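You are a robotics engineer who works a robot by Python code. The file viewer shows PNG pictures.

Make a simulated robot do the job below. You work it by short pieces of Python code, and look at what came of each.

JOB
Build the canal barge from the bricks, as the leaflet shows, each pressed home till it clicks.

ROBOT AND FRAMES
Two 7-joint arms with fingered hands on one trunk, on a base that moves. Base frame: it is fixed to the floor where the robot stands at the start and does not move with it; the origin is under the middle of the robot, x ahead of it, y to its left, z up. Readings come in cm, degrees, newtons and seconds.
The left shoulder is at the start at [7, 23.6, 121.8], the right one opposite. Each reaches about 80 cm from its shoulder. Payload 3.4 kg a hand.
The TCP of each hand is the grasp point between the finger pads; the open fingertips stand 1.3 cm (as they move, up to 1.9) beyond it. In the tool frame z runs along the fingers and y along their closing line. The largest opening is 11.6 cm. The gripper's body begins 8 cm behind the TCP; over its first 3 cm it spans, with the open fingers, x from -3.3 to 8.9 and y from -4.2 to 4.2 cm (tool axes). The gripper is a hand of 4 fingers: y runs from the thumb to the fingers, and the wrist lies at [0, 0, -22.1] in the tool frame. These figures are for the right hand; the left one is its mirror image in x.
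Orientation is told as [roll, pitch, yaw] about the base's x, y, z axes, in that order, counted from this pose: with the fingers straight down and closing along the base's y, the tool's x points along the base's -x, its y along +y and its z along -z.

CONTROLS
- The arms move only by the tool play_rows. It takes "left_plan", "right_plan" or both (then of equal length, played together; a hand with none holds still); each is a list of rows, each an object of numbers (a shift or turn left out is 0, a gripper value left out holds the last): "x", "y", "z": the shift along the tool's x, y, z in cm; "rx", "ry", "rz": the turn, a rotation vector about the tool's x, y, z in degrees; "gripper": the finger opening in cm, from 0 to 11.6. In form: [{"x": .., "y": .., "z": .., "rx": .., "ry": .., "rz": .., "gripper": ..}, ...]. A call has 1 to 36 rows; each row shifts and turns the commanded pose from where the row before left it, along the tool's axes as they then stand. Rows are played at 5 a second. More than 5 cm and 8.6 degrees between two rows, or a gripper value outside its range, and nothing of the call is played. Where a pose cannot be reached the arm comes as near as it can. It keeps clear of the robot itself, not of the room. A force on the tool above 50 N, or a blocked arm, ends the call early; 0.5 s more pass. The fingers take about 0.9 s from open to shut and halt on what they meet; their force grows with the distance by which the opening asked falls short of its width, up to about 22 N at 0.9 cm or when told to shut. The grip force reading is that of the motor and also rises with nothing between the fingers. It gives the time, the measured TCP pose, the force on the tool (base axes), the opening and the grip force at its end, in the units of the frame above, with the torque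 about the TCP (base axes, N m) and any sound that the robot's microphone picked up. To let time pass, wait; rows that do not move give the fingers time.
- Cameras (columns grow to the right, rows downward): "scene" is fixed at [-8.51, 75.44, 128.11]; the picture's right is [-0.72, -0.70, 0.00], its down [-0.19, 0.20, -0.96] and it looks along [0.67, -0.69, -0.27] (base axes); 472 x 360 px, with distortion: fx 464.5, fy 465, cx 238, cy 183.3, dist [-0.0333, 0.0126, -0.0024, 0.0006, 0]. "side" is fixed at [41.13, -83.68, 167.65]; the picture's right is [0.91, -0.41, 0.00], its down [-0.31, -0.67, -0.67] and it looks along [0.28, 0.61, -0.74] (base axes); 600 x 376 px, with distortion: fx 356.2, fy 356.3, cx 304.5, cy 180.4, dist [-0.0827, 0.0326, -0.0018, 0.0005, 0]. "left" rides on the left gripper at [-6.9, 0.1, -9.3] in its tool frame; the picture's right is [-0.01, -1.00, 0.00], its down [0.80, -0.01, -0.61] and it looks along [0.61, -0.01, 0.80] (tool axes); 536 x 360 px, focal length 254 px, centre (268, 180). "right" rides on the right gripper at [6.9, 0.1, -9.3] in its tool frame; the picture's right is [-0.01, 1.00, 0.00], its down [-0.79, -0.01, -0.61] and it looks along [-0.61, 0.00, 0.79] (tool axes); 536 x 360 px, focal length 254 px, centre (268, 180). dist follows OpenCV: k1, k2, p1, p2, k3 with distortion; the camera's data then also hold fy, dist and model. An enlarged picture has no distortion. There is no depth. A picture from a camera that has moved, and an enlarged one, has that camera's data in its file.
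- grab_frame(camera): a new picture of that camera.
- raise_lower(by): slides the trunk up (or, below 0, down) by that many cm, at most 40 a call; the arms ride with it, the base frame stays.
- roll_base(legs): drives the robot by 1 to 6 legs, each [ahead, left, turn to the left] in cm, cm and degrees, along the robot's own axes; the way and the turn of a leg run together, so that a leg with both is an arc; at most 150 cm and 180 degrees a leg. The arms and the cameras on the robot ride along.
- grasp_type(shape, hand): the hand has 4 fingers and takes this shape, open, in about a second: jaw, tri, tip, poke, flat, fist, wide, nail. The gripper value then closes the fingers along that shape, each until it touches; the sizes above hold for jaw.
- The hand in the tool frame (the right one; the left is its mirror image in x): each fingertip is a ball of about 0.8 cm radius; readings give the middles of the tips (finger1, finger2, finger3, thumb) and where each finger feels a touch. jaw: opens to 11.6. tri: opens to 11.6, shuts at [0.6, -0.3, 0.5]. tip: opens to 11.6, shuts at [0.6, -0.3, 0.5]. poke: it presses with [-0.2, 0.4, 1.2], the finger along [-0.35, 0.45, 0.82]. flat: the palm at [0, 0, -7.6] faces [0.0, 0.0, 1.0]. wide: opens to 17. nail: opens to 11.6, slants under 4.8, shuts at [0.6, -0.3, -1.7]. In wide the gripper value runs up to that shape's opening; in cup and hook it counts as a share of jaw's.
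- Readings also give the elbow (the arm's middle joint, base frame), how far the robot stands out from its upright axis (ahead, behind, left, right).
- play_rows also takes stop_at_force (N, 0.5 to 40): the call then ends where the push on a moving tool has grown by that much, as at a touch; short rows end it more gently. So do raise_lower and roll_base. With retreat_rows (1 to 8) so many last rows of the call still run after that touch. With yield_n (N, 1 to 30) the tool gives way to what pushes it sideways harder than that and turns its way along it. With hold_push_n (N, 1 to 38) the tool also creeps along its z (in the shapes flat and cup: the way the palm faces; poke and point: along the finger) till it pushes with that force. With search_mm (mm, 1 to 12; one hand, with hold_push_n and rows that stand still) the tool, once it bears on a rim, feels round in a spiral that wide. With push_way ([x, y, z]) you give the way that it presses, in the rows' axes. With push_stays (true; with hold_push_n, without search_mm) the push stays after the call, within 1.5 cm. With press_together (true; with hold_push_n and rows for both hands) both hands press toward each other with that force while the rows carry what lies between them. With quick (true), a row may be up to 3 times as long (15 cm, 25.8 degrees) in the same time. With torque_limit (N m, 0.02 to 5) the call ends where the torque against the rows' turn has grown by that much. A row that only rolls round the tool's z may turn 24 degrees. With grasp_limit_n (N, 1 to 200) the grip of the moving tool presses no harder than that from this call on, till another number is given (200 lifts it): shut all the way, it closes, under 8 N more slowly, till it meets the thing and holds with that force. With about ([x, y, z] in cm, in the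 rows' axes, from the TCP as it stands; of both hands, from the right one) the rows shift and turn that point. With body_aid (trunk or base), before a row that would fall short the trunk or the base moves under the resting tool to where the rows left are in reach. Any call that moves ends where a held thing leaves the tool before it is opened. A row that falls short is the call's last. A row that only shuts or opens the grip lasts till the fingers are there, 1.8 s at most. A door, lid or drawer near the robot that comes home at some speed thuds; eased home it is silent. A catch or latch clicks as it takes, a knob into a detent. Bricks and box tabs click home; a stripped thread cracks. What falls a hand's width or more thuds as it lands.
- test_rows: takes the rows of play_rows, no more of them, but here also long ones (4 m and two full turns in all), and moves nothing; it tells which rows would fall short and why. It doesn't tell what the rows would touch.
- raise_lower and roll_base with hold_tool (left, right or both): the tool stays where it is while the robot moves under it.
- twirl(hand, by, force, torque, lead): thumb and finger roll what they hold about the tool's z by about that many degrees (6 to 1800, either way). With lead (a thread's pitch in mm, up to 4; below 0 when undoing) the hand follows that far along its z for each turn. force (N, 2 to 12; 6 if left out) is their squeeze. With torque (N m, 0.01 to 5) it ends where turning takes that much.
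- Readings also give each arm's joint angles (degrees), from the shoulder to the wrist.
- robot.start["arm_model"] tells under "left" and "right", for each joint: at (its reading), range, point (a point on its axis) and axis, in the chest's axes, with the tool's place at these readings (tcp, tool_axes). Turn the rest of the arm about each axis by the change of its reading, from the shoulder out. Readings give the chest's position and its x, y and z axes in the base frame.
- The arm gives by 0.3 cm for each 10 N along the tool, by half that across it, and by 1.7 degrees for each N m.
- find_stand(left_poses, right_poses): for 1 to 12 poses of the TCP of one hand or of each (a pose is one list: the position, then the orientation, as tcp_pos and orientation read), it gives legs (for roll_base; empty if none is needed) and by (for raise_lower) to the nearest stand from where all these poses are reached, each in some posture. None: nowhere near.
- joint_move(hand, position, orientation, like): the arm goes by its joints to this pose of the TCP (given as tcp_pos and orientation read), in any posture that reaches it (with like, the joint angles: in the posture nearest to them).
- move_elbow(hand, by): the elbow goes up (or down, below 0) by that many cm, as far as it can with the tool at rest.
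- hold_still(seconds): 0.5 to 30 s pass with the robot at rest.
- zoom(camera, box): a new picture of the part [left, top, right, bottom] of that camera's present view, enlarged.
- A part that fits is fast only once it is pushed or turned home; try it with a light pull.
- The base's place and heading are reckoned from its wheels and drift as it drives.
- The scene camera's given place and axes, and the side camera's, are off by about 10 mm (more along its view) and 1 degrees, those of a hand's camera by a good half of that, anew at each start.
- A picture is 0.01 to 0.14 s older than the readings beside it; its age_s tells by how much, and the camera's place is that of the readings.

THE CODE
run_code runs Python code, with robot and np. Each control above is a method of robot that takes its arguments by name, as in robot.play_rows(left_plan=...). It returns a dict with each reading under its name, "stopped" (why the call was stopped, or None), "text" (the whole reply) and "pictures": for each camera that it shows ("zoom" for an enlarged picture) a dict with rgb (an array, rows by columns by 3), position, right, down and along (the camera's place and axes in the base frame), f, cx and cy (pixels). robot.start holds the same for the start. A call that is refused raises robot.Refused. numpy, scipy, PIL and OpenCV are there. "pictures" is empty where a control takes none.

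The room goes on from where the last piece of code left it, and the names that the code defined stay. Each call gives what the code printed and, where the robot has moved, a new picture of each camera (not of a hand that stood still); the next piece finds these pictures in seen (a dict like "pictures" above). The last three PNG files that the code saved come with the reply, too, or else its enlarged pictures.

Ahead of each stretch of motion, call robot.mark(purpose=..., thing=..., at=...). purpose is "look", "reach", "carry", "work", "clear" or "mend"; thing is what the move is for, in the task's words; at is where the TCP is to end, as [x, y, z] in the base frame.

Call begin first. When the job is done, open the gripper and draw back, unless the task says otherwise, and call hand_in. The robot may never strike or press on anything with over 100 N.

Request:
begin()

```text
The code runs in /workdir/runs/start0.
time_s: 0.0
left_tcp_pos: [46.29, 10.7, 115.08]
left_orientation: [-0.1, 0.1, -0.1]
left_contact_force: [0.8, 0.3, -0.4]
left_wrist_torque: [0.03, 0.01, 0.02]
left_finger_gap: 11.59
left_grip_force: 0.1
left_shape: jaw
left_fingertips: [[-1.87, 6.57, 0.52], [1.86, 6.68, 0.46], [1.89, -6.7, 0.47], [-1.89, -6.58, 0.45]]
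left_joint angles: [97.4, 30.9, -72.7, 93.9, -81.8, 110.4, -24.6]
left_elbow: [31.37, 35.19, 126.01]
right_tcp_pos: [39.37, -26.6, 114.15]
right_orientation: [0.1, 0.0, 0.0]
right_contact_force: [0.4, 0.0, 0.4]
right_wrist_torque: [0.02, 0.0, -0.04]
right_finger_gap: 11.57
right_grip_force: 0.0
right_shape: jaw
right_fingertips: [[1.92, 6.67, 0.44], [-1.87, 6.58, 0.52], [-1.84, -6.53, 0.56], [1.93, -6.59, 0.51]]
right_joint angles: [-14.7, 129.2, 28.5, 117.3, -52.2, 80.6, 129.2]
right_elbow: [14.06, -44.0, 139.02]
trunk travel left (down, up): [-72.5, 21.5]
robot x, y, heading: [0.0, 0.38, -0.2]
stands out: [55.8, 26.3, 42.4, 51.8]
chest position: [0.27, -0.06, 122.29]
chest axes: [[1.0, 0.0, -0.0026], [0.0, 1.0, 0.0006], [0.0026, -0.0006, 1.0]]
at 0 s; pictures: scene, right, left, side
```

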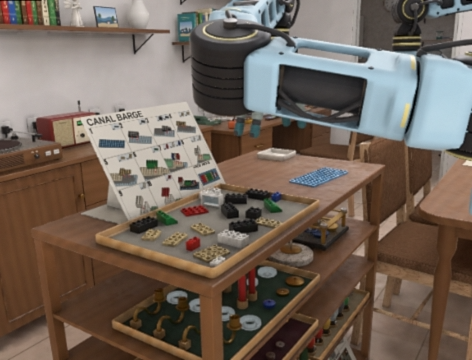

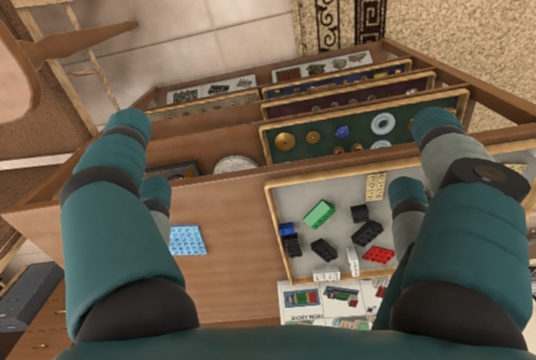

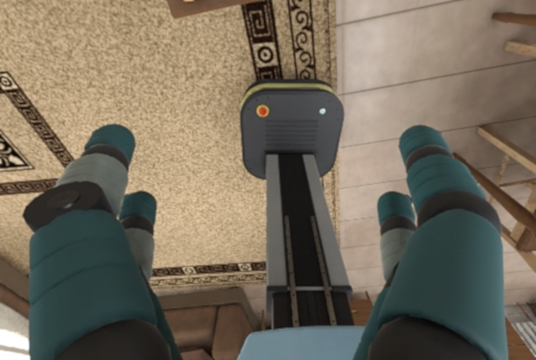

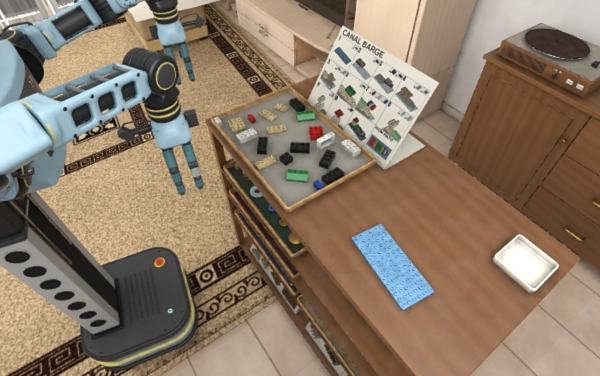

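```python
from PIL import Image
import cv2, json
print(robot.start.keys())
for k,v in robot.start['pictures'].items():
    print(k, {a:(b if a!='rgb' else b.shape) for a,b in v.items()})
def save(p,name,scale=1):
    im=Image.fromarray(p['rgb'] if isinstance(p,dict) else p)
    if scale!=1: im=im.resize((int(im.width*scale),int(im.height*scale)),Image.LANCZOS)
    im.save(name)
z=robot.zoom(camera='scene',box=[80,95,235,225]); 
print({a:(b if a!='rgb' else b.shape) for a,b in z['pictures']['zoom'].items()})
save(z['pictures']['zoom'],'a.png',2)
z2=robot.zoom(camera='side',box=[295,20,445,175]); save(z2['pictures']['zoom'],'b.png',2)
z3=robot.zoom(camera='side',box=[205,80,385,215]); save(z3['pictures']['zoom'],'c.png',2)
```

```text
dict_keys(['stopped', 'text', 'time_s', 'left_tcp_pos', 'left_orientation', 'left_contact_force', 'left_wrist_torque', 'left_finger_gap', 'left_grip_force', 'left_shape', 'left_fingertips', 'left_joint angles', 'left_elbow', 'right_tcp_pos', 'right_orientation', 'right_contact_force', 'right_wrist_torque', 'right_finger_gap', 'right_grip_force', 'right_shape', 'right_fingertips', 'right_joint angles', 'right_elbow', 'trunk travel left (down, up)', 'robot x, y, heading', 'stands out', 'chest position', 'chest axes', 'pictures', 'arm_model'])
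scene {'position': array([ -8.51,  75.44, 128.11]), 'right': array([-0.7164, -0.6977,  0.    ]), 'down': array([-0.1907,  0.1958, -0.9619]), 'along': array([ 0.6712, -0.6891, -0.2734]), 'f': 464.5, 'cx': 238.0, 'cy': 183.3, 'fy': 465.0, 'dist': array([-0.0333,  0.0126, -0.0024,  0.0006,  0.    ]), 'model': 'radial', 'age_s': 0.035, 'rgb': (360, 472, 3)}
right {'position': array([ 32.42, -26.66, 123.38]), 'right': array([0.0093, 0.9999, 0.0025]), 'down': array([ 0.7952, -0.0088,  0.6064]), 'along': array([ 0.6064, -0.0036, -0.7952]), 'f': 253.9, 'cx': 268.0, 'cy': 180.0, 'age_s': 0.021, 'rgb': (360, 536, 3)}
left {'position': array([ 53.07,  10.71, 124.43]), 'right': array([ 9.3e-03, -1.0e+00, -6.0e-04]), 'down': array([-0.7947, -0.0078,  0.6069]), 'along': array([-0.6069, -0.0052, -0.7948]), 'f': 253.9, 'cx': 268.0, 'cy': 180.0, 'age_s': 0.039, 'rgb': (360, 536, 3)}
side {'position': array([ 41.13, -83.68, 167.65]), 'right': array([ 0.9103, -0.414 ,  0.    ]), 'down': array([-0.3067, -0.6744, -0.6717]), 'along': array([ 0.2781,  0.6114, -0.7408]), 'f': 356.2, 'cx': 304.5, 'cy': 180.4, 'fy': 356.3, 'dist': array([-0.0827,  0.0326, -0.0018,  0.0005,  0.    ]), 'model': 'radial', 'age_s': 0.048, 'rgb': (376, 600, 3)}
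{'position': array([ -8.51,  75.44, 128.11]), 'right': array([-0.7164, -0.6977,  0.    ]), 'down': array([-0.1907,  0.1958, -0.9619]), 'along': array([ 0.6712, -0.6891, -0.2734]), 'f': 1272.4, 'cx': 457.4, 'cy': 242.1, 'age_s': 0.035, 'rgb': (357, 472, 3)}
at 0 s; pictures: a.png, b.png, c.png
```

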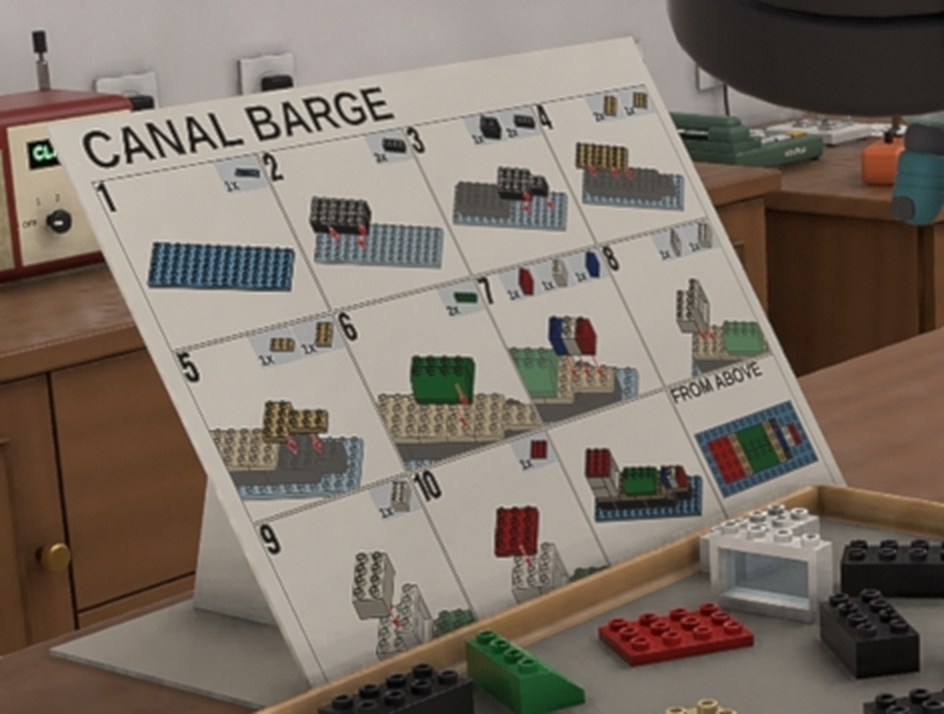

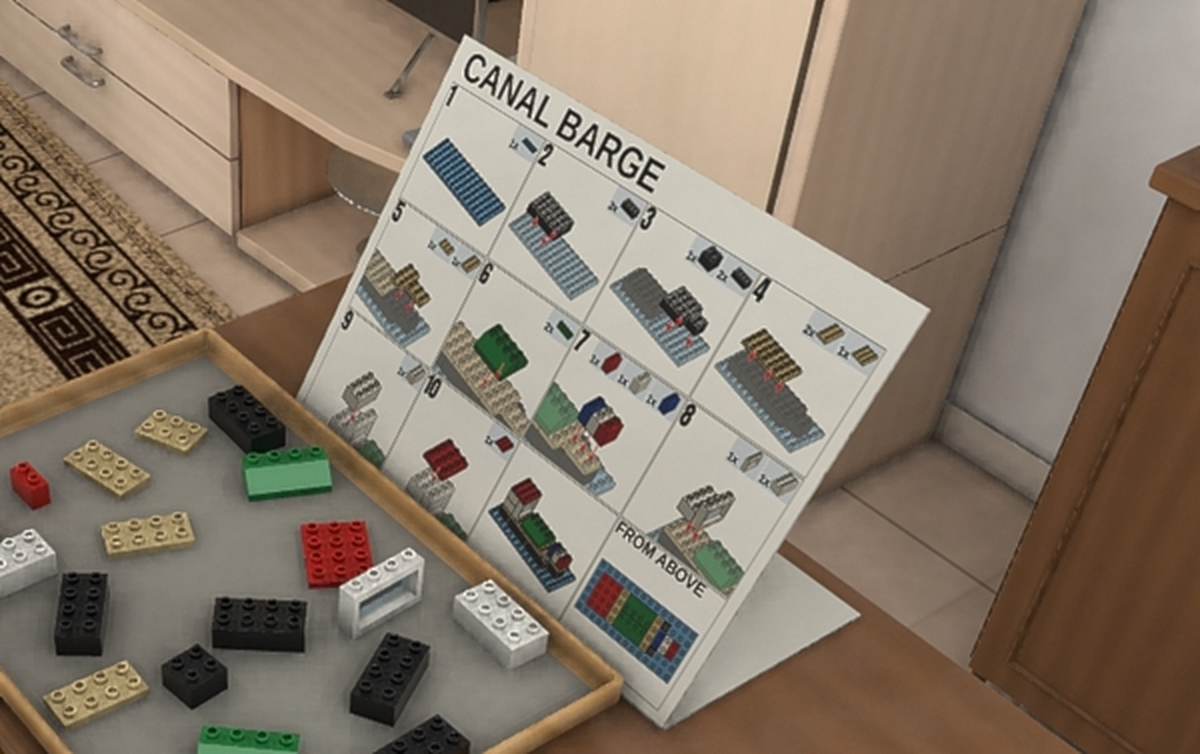

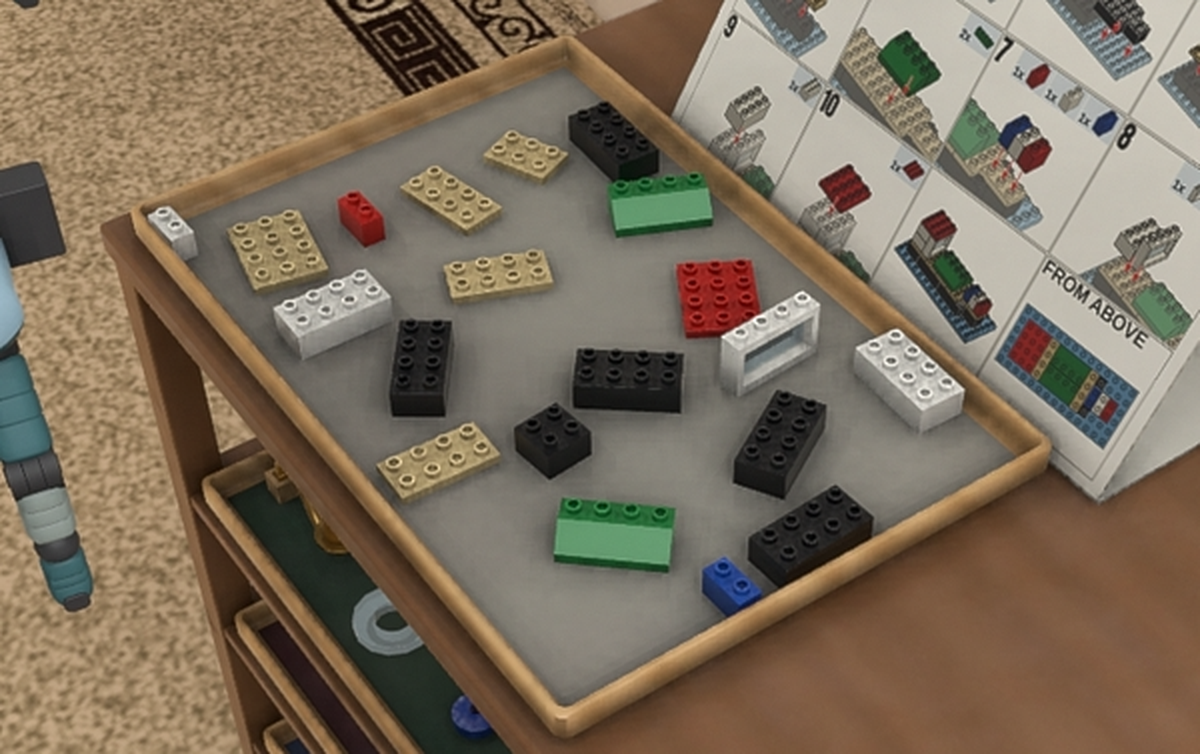

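```python
def ray(p,u,v):
    if 'dist' in p and p.get('dist') is not None:
        K=np.array([[p['f'],0,p['cx']],[0,p.get('fy',p['f']),p['cy']],[0,0,1.]])
        x,y=cv2.undistortPoints(np.array([[[u,v]]],float),K,np.array(p['dist'],float))[0,0]
    else:
        x=(u-p['cx'])/p['f']; y=(v-p['cy'])/p.get('fy',p['f'])
    d=np.array(p['along'])+x*np.array(p['right'])+y*np.array(p['down'])
    return np.array(p['position'],float),d/np.linalg.norm(d)
def proj(p,X):
    X=np.asarray(X,float); d=X-np.array(p['position'])
    z=d@np.array(p['along']); x=d@np.array(p['right'])/z; y=d@np.array(p['down'])/z
    if 'dist' in p and p.get('dist') is not None:
        k1,k2,p1,p2,k3=p['dist']; r2=x*x+y*y; s=1+k1*r2+k2*r2*r2+k3*r2**3
        x,y=x*s+2*p1*x*y+p2*(r2+2*x*x), y*s+p1*(r2+2*y*y)+2*p2*x*y
    return np.stack([p['cx']+p['f']*x,p['cy']+p.get('fy',p['f'])*y],-1)
def onz(p,u,v,z):
    o,d=ray(p,u,v); return o+d*(z-o[2])/d[2]
def tri(obs):
    A=np.zeros((3,3));b=np.zeros(3)
    for p,u,v in obs:
        o,d=ray(p,u,v); M=np.eye(3)-np.outer(d,d); A+=M; b+=M@o
    X=np.linalg.solve(A,b)
    return X,[np.linalg.norm(np.cross(X-ray(p,u,v)[0],ray(p,u,v)[1])) for p,u,v in obs]
ZS=z['pictures']['zoom']; ZD=z2['pictures']['zoom']; ZT=z3['pictures']['zoom']
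print(ZD['rgb'].shape, ZT['rgb'].shape)
TL=tri([(ZS,48/2,124/2),(ZD,465/2,36/2)]); TR=tri([(ZS,636/2,38/2),(ZD,929/2,311/2)])
print(TL,TR)
print('tray corner', tri([(ZS,820/2,488/2),(ZD,620/2,680/2)]))
```

```text
(377, 600, 3) (377, 600, 3)
(array([102.28781171,  19.60591262, 113.06463269]), [np.float64(1.1499662614491708), np.float64(1.1499662614491633)]) (array([109.92942375, -21.87424697, 113.03655314]), [np.float64(0.8380120169887452), np.float64(0.8380120169887422)])
tray corner (array([ 93.79479367, -20.80212775,  88.77587915]), [np.float64(1.0252031075801693), np.float64(1.025203107580181)])
at 0 s; pictures: none, as the robot has not moved
```

```python
def zoom(cam,box):
    return robot.zoom(camera=cam,box=[int(round(b)) for b in box])['pictures']['zoom']
def sample(p,X):
    uv=proj(p,X).astype(np.float32)
    im=cv2.remap(p['rgb'],uv[...,0],uv[...,1],cv2.INTER_CUBIC,borderMode=cv2.BORDER_CONSTANT)
    h,w=p['rgb'].shape[:2]
    wt=np.clip(np.minimum(np.minimum(uv[...,0]-1,w-2-uv[...,0]),np.minimum(uv[...,1]-1,h-2-uv[...,1])),0,30)
    return im,wt
def mosaic(ps,X):
    acc=0;W=0
    for p in ps:
        im,wt=sample(p,X); acc=acc+im*wt[...,None]; W=W+wt
    return (acc/np.maximum(W,1e-6)[...,None]).astype(np.uint8)
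tilesD=[zoom('side',[x,y,x+80,y+50]) for x in (300,335,370) for y in (25,55,85,115,130)]
tilesS=[zoom('scene',[x,y,x+72,y+55]) for x in (85,120,155) for y in (100,135,165)]
A=onz(ZD,465/2,36/2,113.0);B=onz(ZD,929/2,311/2,113.0)
ex=(B-A)/np.linalg.norm(B-A)
o,d=ray(ZD,665/2,728/2); t=((B-o)@ex)/(d@ex); C=o+t*d
print(A,B,C,np.linalg.norm(B-A),np.linalg.norm(C-B))
ey=(C-B)/np.linalg.norm(C-B)
def grid(O,ex,ey,w,h,s):
    u,v=np.meshgrid(np.arange(int(w*s))/s,np.arange(int(h*s))/s)
    return O+u[...,None]*ex+v[...,None]*ey
LD=mosaic(tilesD,grid(A-ex,ex,ey,46,34,40)); Image.fromarray(LD).save('a.png')
A2=onz(ZS,48/2,124/2,113.0);B2=onz(ZS,636/2,38/2,113.0); ex2=(B2-A2)/np.linalg.norm(B2-A2)
print(A2,B2)
ey2=ey-ex2*(ey@ex2); ey2/=np.linalg.norm(ey2)
LS=mosaic(tilesS,grid(A2-ex2,ex2,ey2,46,34,40)); Image.fromarray(LS).save('b.png')
```

```text
[103.89211689  22.10237442 113.        ] [111.22724185 -20.72568966 113.        ] [ 96.69149954 -23.21521349  86.58980631] 43.45166430265802 30.248700205222697
[ 95.21943843  22.68778271 113.        ] [104.46231066 -17.89438771 113.        ]
at 0 s; pictures: a.png, b.png
```

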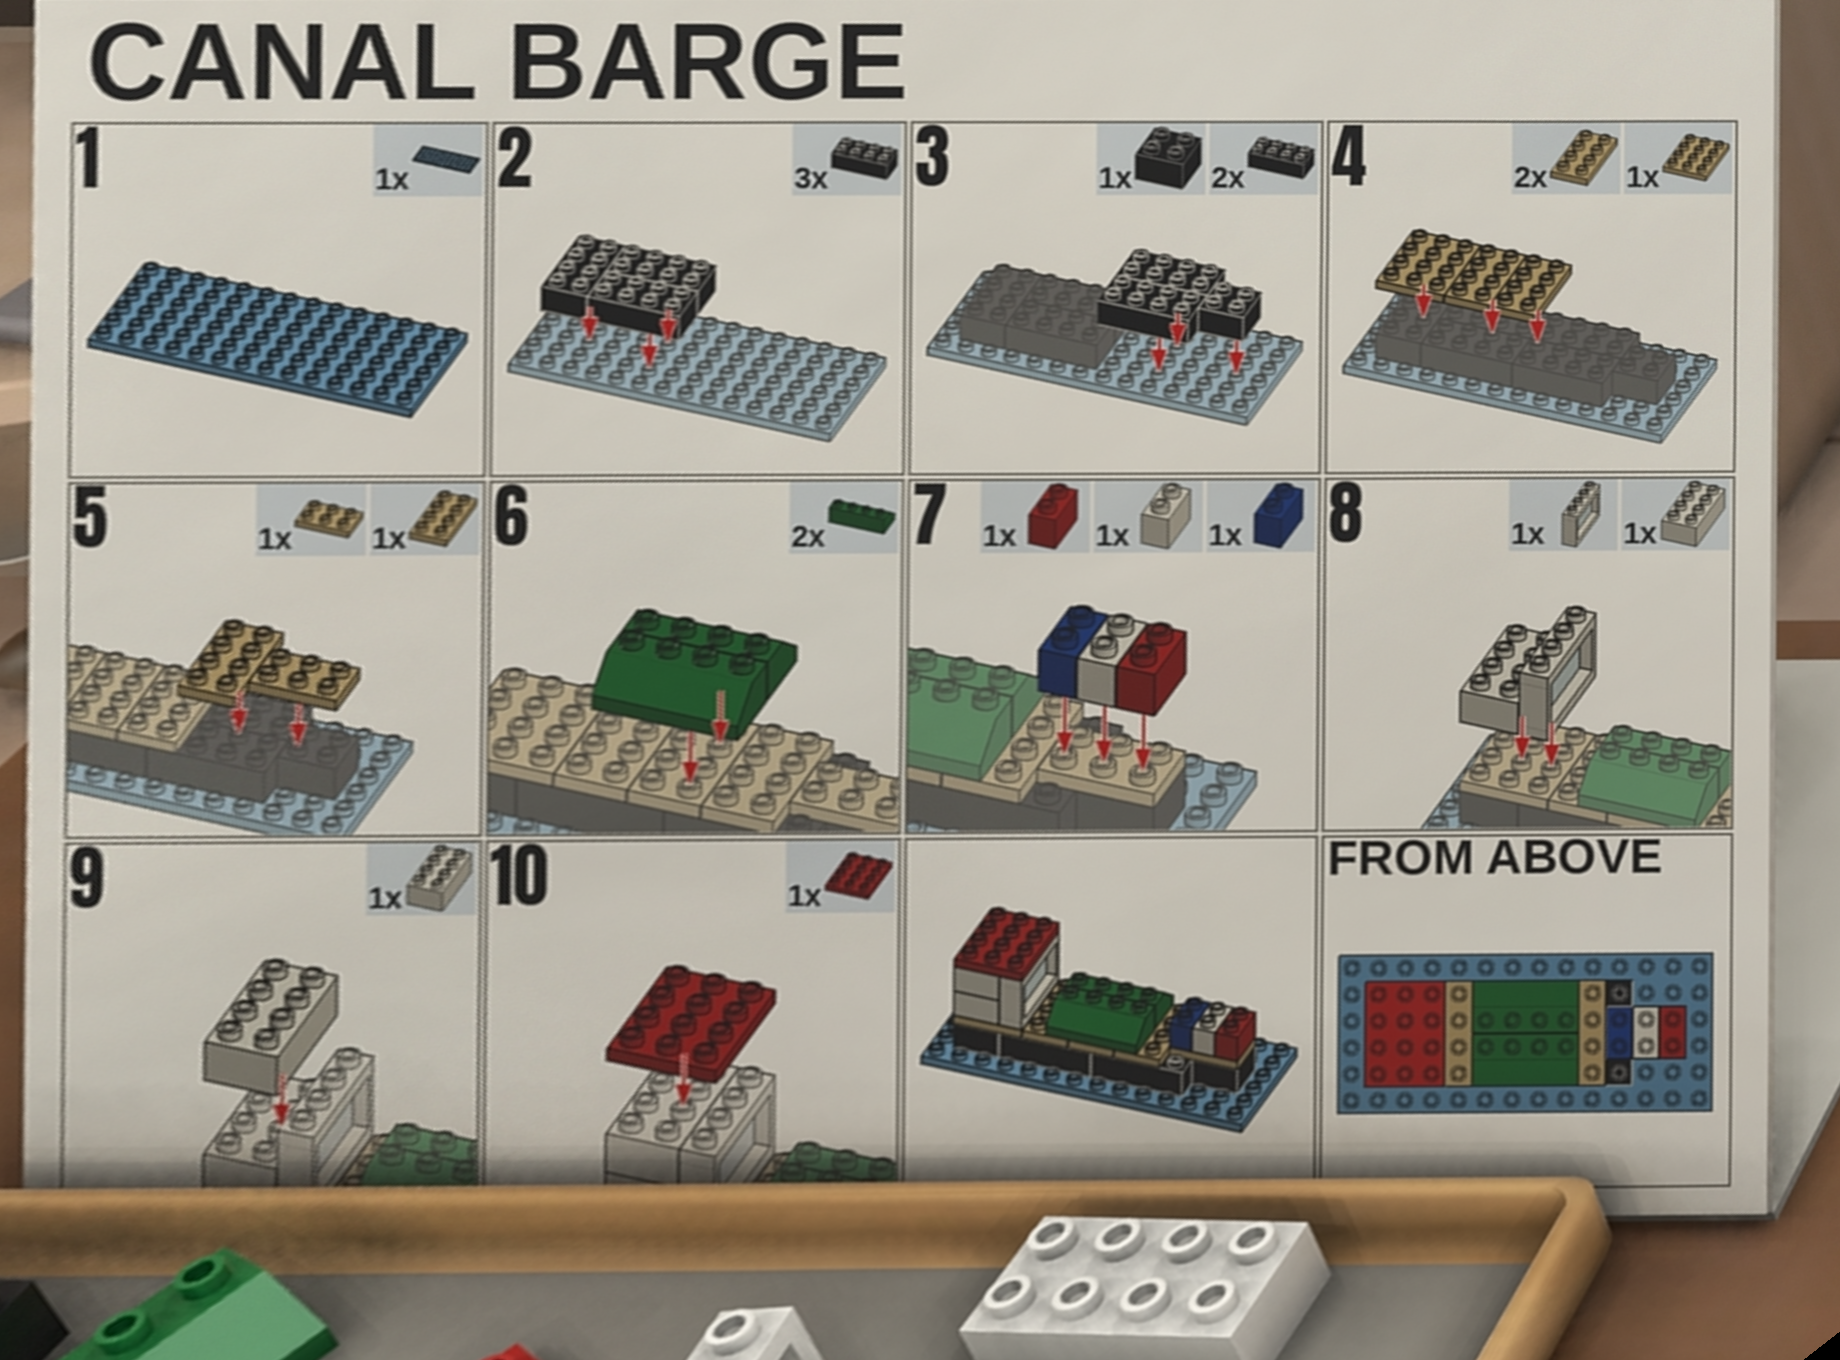

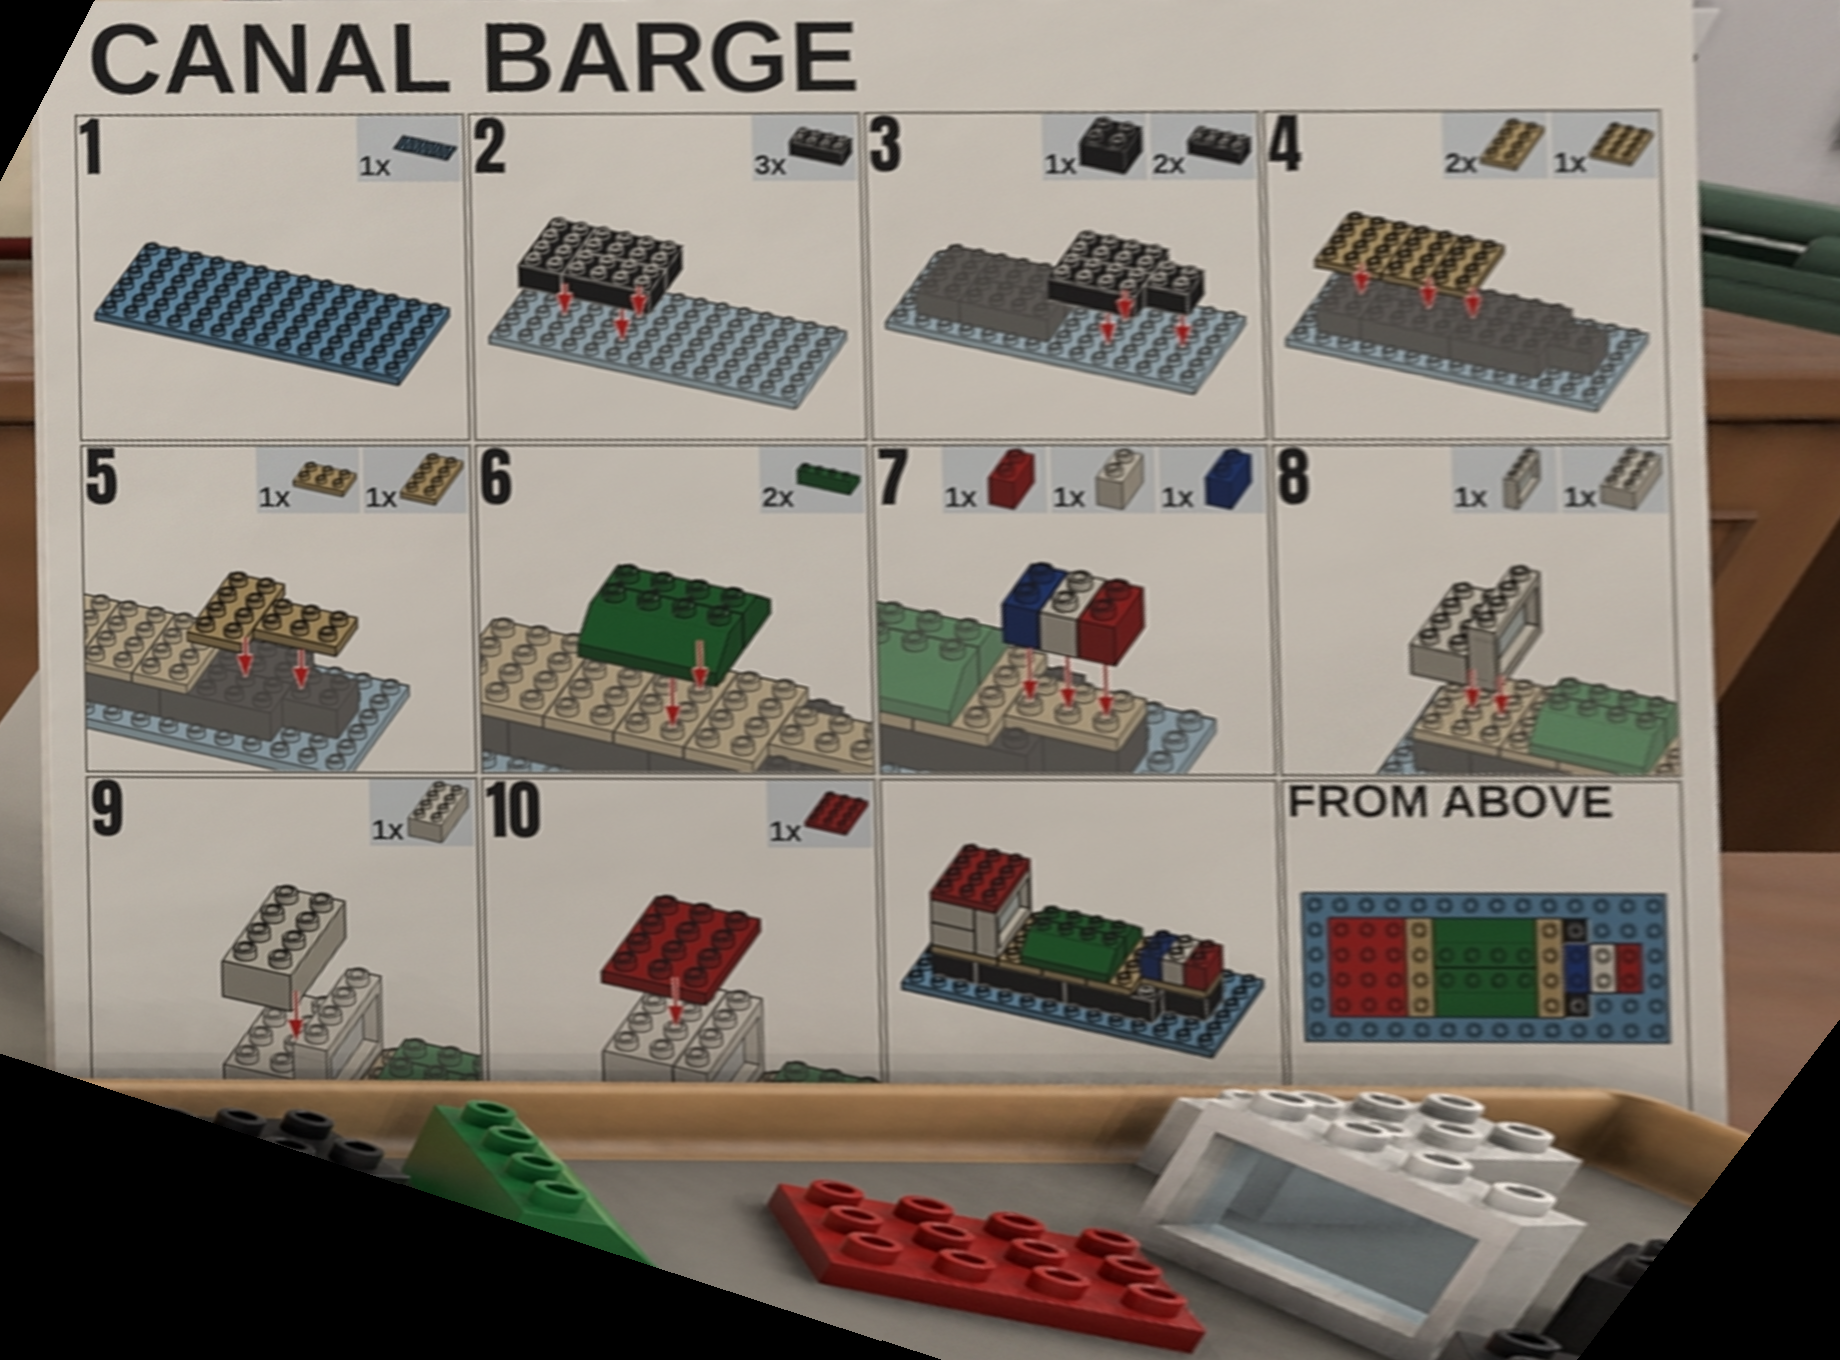

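```python
def crop(x0,y0,x1,y1,s=3):
    return mosaic(tilesD,grid(A-ex+ex*x0/40+ey*y0/40,ex,ey,(x1-x0)/40,(y1-y0)/40,40*s))
Image.fromarray(np.vstack([crop(490,120,1110,470),crop(1110,120,1730,470)])).save('a.png')
Image.fromarray(np.vstack([crop(70,480,690,835),crop(1110,480,1730,835)])).save('b.png')
Image.fromarray(np.vstack([crop(900,880,1730,1150,2.2),crop(70,880,900,1190,2.2)])).save('c.png')
```

```text
at 0 s; pictures: c.png
```

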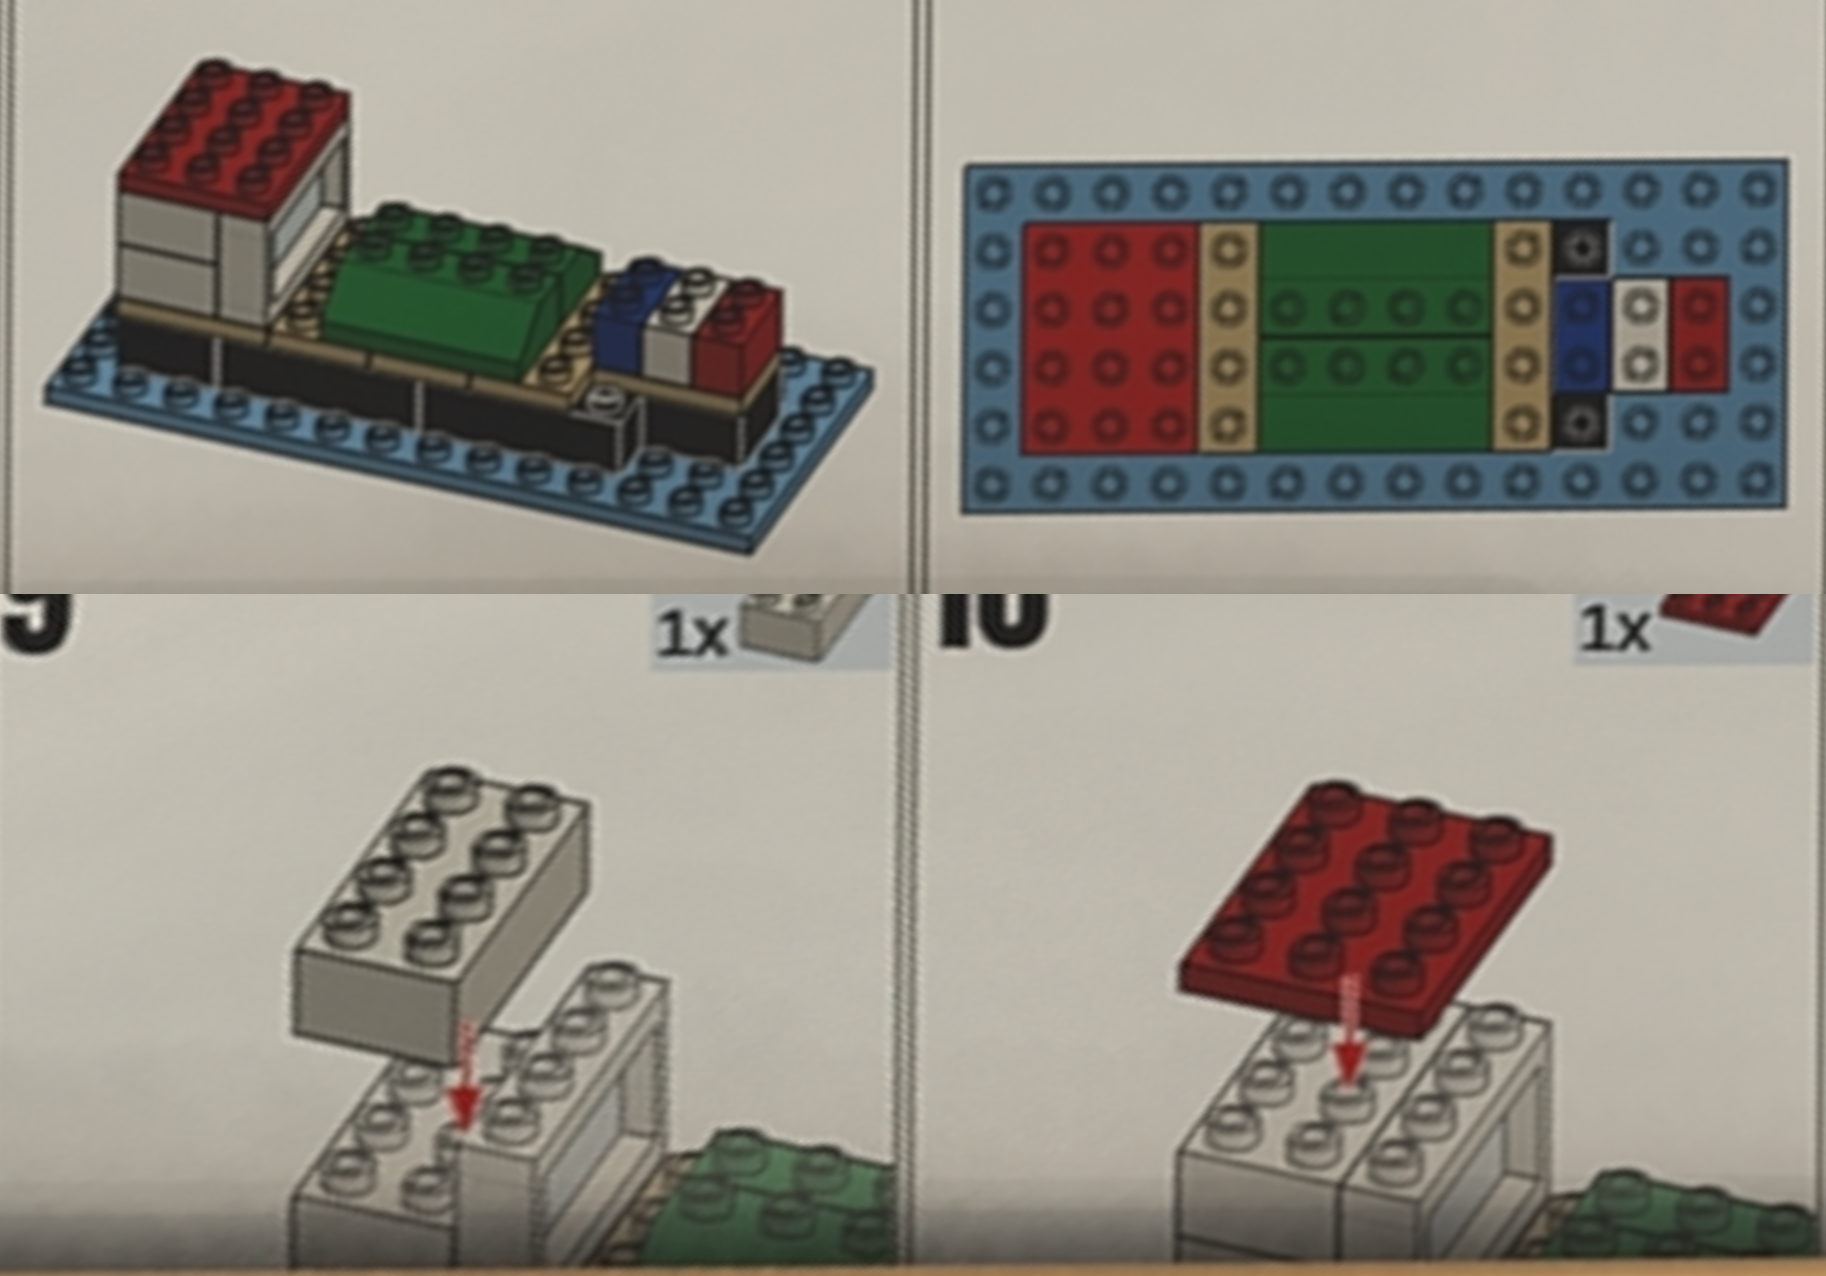

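View /workdir/runs/start0/a.png

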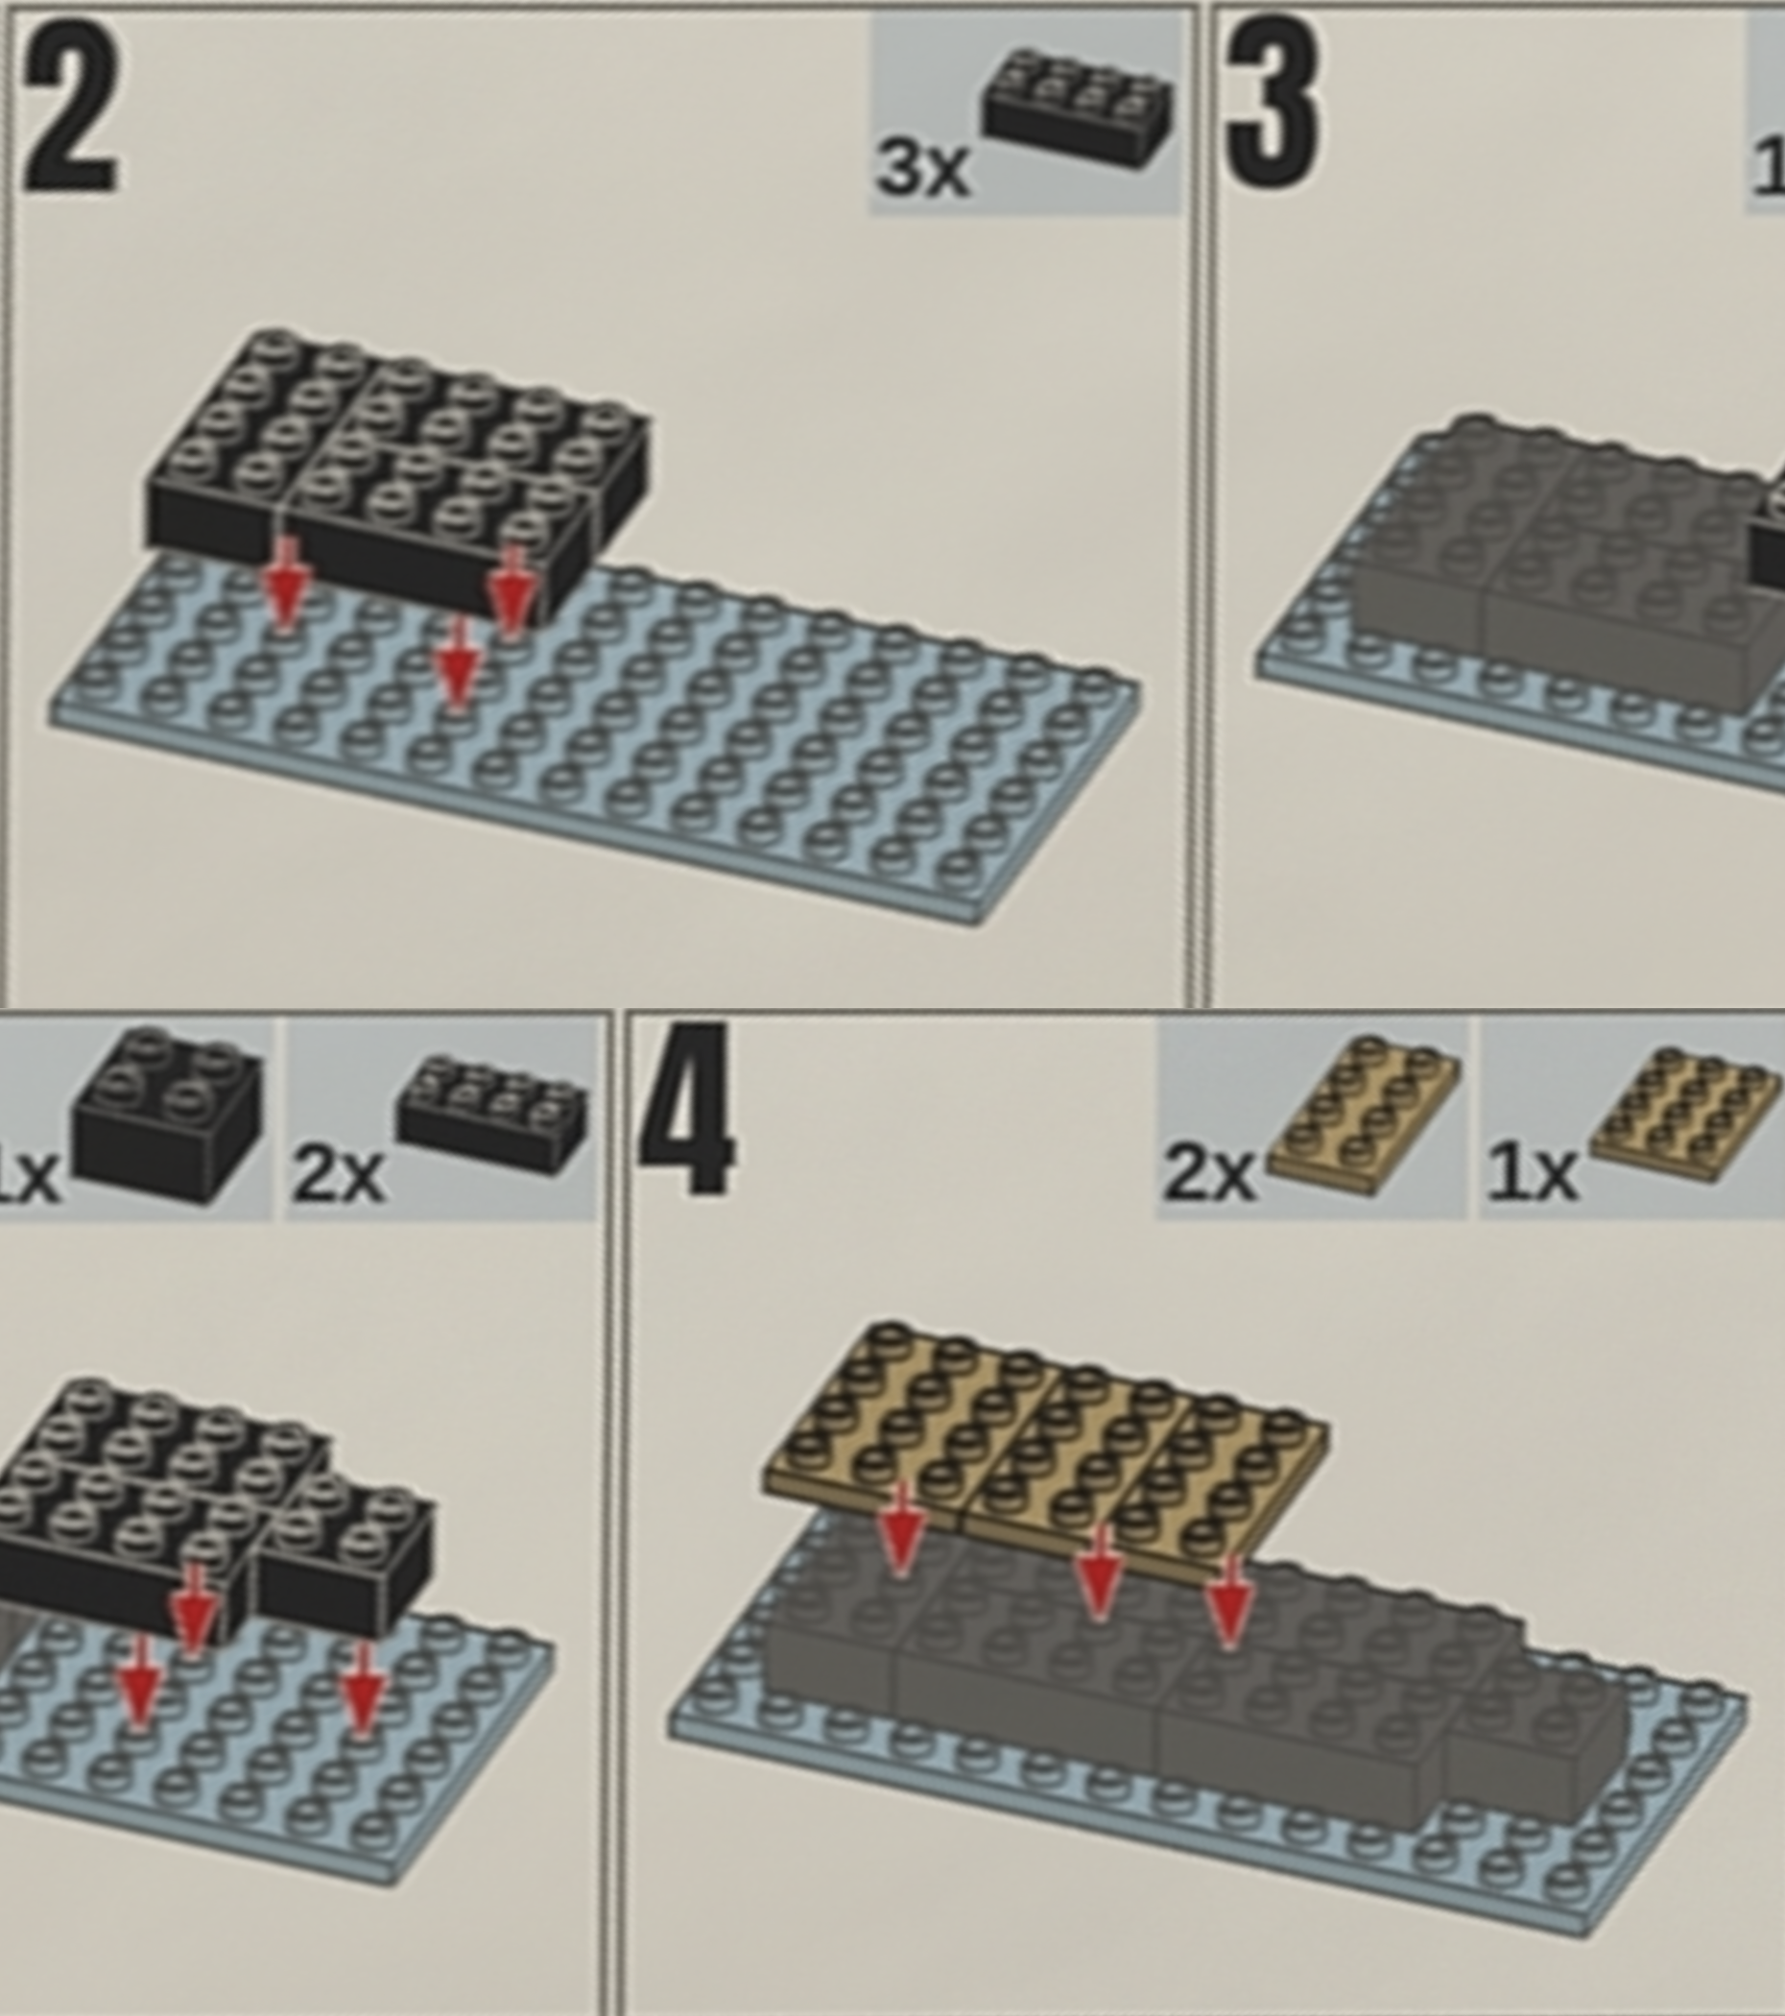

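```python
PD=zoom('side',[335,215,455,315]); PS=zoom('scene',[280,155,360,195])
save(PD,'d.png',2); save(PS,'e.png',2)
print(PD['rgb'].shape,PS['rgb'].shape)
print(json.dumps(robot.start['arm_model'],default=lambda a:np.round(a,4).tolist()))
```

```text
(377, 600, 3) (357, 472, 3)
{"left": {"at": [97.42, 30.95, -72.74, 93.88, -81.8, 110.41, -24.6], "range": [[-66.0, 170.0], [-23.0, 147.0], [-147.0, 147.0], [2.0, 144.0], [-164.0, 164.0], [-115.0, 115.0], [-172.0, 172.0]], "point": [[6.69, 16.99, -0.45], [6.69, 23.68, -0.46], [13.67, 27.9, 0.47], [31.23, 35.4, 3.65], [37.52, 28.44, 7.45], [45.56, 10.86, 14.69], [45.58, 10.85, 9.19]], "axis": [[0.0, -1.0, 0.0006], [-0.1317, 0.0006, 0.9913], [-0.8502, -0.5143, -0.1126], [0.277, -0.255, -0.9264], [-0.3892, 0.8517, -0.3508], [0.9091, 0.4167, 0.0031], [-0.0038, 0.0008, 1.0]], "slides": [false, false, false, false, false, false, false], "tcp": [45.64, 10.84, -7.45], "tool_axes": [[-1.0, -0.0005, -0.0038], [-0.0005, 1.0, -0.0008], [0.0038, -0.0008, -1.0]]}, "right": {"at": [-14.68, 129.23, 28.53, 117.28, -52.18, 80.6, 129.25], "range": [[-66.0, 170.0], [-23.0, 147.0], [-147.0, 147.0], [2.0, 144.0], [-164.0, 164.0], [-115.0, 115.0], [-172.0, 172.0]], "point": [[6.69, -16.85, -0.43], [6.69, -23.54, -0.43], [7.99, -29.89, 4.6], [13.73, -43.85, 16.72], [22.81, -39.37, 16.92], [38.62, -26.51, 13.65], [38.65, -26.5, 8.15]], "axis": [[0.0, -1.0, 0.0006], [-0.968, 0.0001, 0.2509], [0.1587, -0.7743, 0.6126], [-0.2915, 0.556, 0.7784], [0.7657, 0.6234, -0.1586], [-0.6317, 0.7752, -0.0026], [0.0054, 0.0011, -1.0]], "slides": [false, false, false, false, false, false, false], "tcp": [38.74, -26.48, -8.49], "tool_axes": [[-1.0, 0.0012, -0.0054], [0.0012, 1.0, 0.0011], [0.0054, 0.0011, -1.0]]}}
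at 0 s; pictures: d.png, e.png
```

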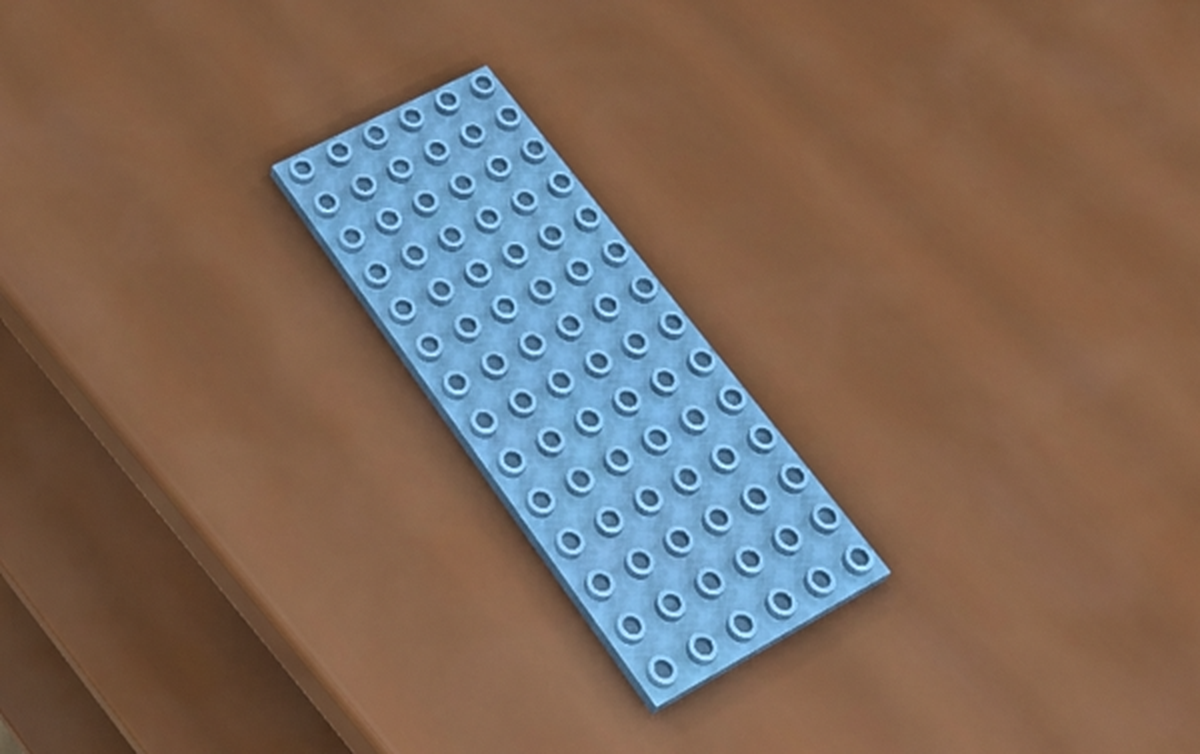

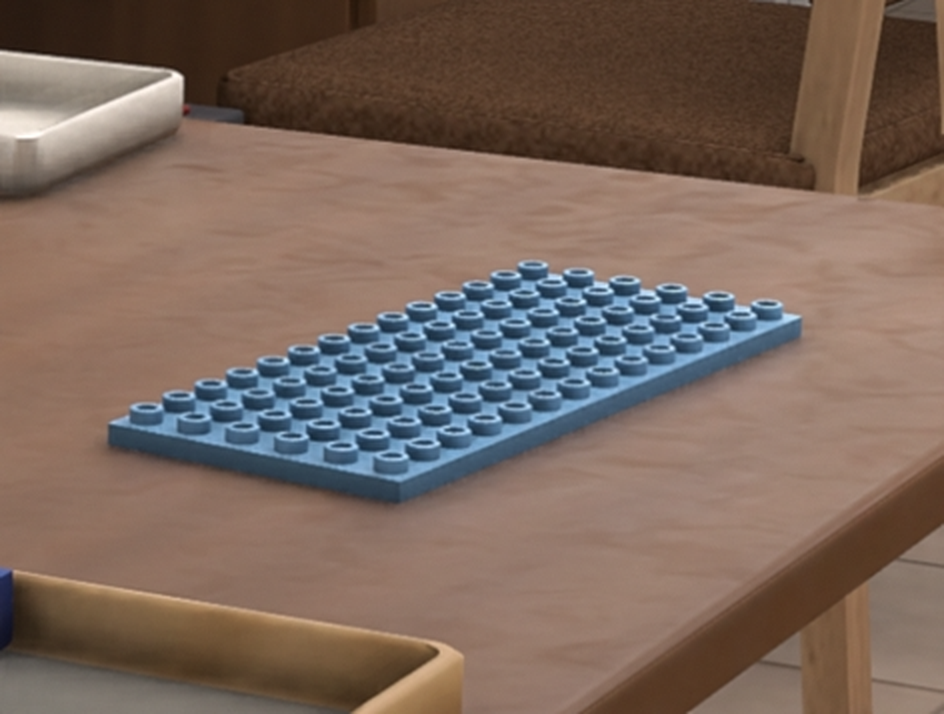

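```python
obs={'FL':((482,83),(145,409)),'NL':((301,168),(391,458)),'NR':((662,669),(767,305)),'FR':((859,557),(533,266))}
Pc={}
for k,(a,b) in obs.items():
    Pc[k]=tri([(PD,a[0]/2,a[1]/2),(PS,b[0]/2,b[1]/2)]); print(k,Pc[k])
for zz in (86,87,88):
    q={k:onz(PD,a[0]/2,a[1]/2,zz) for k,(a,b) in obs.items()}
    print(zz,q, np.linalg.norm(q['FL']-q['FR'])/13,np.linalg.norm(q['NL']-q['NR'])/13,np.linalg.norm(q['FL']-q['NL'])/5,np.linalg.norm(q['FR']-q['NR'])/5)
R1=zoom('right',[255,165,405,290]); R2=zoom('right',[145,205,235,275])
save(R1,'a.png',2); save(R2,'b.png',2)
```

```text
FL (array([ 82.03600885, -42.27008741,  87.98279202]), [np.float64(0.75976850887992), np.float64(0.7597685088799262)])
NL (array([ 74.05611119, -42.71760136,  88.02000007]), [np.float64(0.7674767484091329), np.float64(0.7674767484091324)])
NR (array([ 75.09328027, -63.38056452,  88.22254904]), [np.float64(0.651413799027302), np.float64(0.6514137990273209)])
FR (array([ 83.04289499, -62.94676532,  88.1620064 ]), [np.float64(0.6569298102509603), np.float64(0.6569298102509428)])
86 {'FL': array([ 83.85973431, -40.72201149,  86.        ]), 'NL': array([ 75.67440308, -41.18294289,  86.        ]), 'NR': array([ 76.72266794, -62.49418943,  86.        ]), 'FR': array([ 84.89363154, -62.04681352,  86.        ])} 1.642296207855827 1.6413086289907024 1.6396597847890653 1.6366403565261387
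87 {'FL': array([ 83.33640628, -41.24813505,  87.        ]), 'NL': array([ 75.25132404, -41.70342123,  87.        ]), 'NR': array([ 76.28675039, -62.75366048,  87.        ]), 'FR': array([ 84.35764095, -62.31176375,  87.        ])} 1.622182353503643 1.6212068699093711 1.6195782197579685 1.6165957716329853
88 {'FL': array([ 82.81307824, -41.7742586 ,  88.        ]), 'NL': array([ 74.82824501, -42.22389958,  88.        ]), 'NR': array([ 75.85083284, -63.01313152,  88.        ]), 'FR': array([ 83.82165036, -62.57671398,  88.        ])} 1.602068499151459 1.6011051108280403 1.5994966547268716 1.5965511867398288
at 0 s; pictures: a.png, b.png
```

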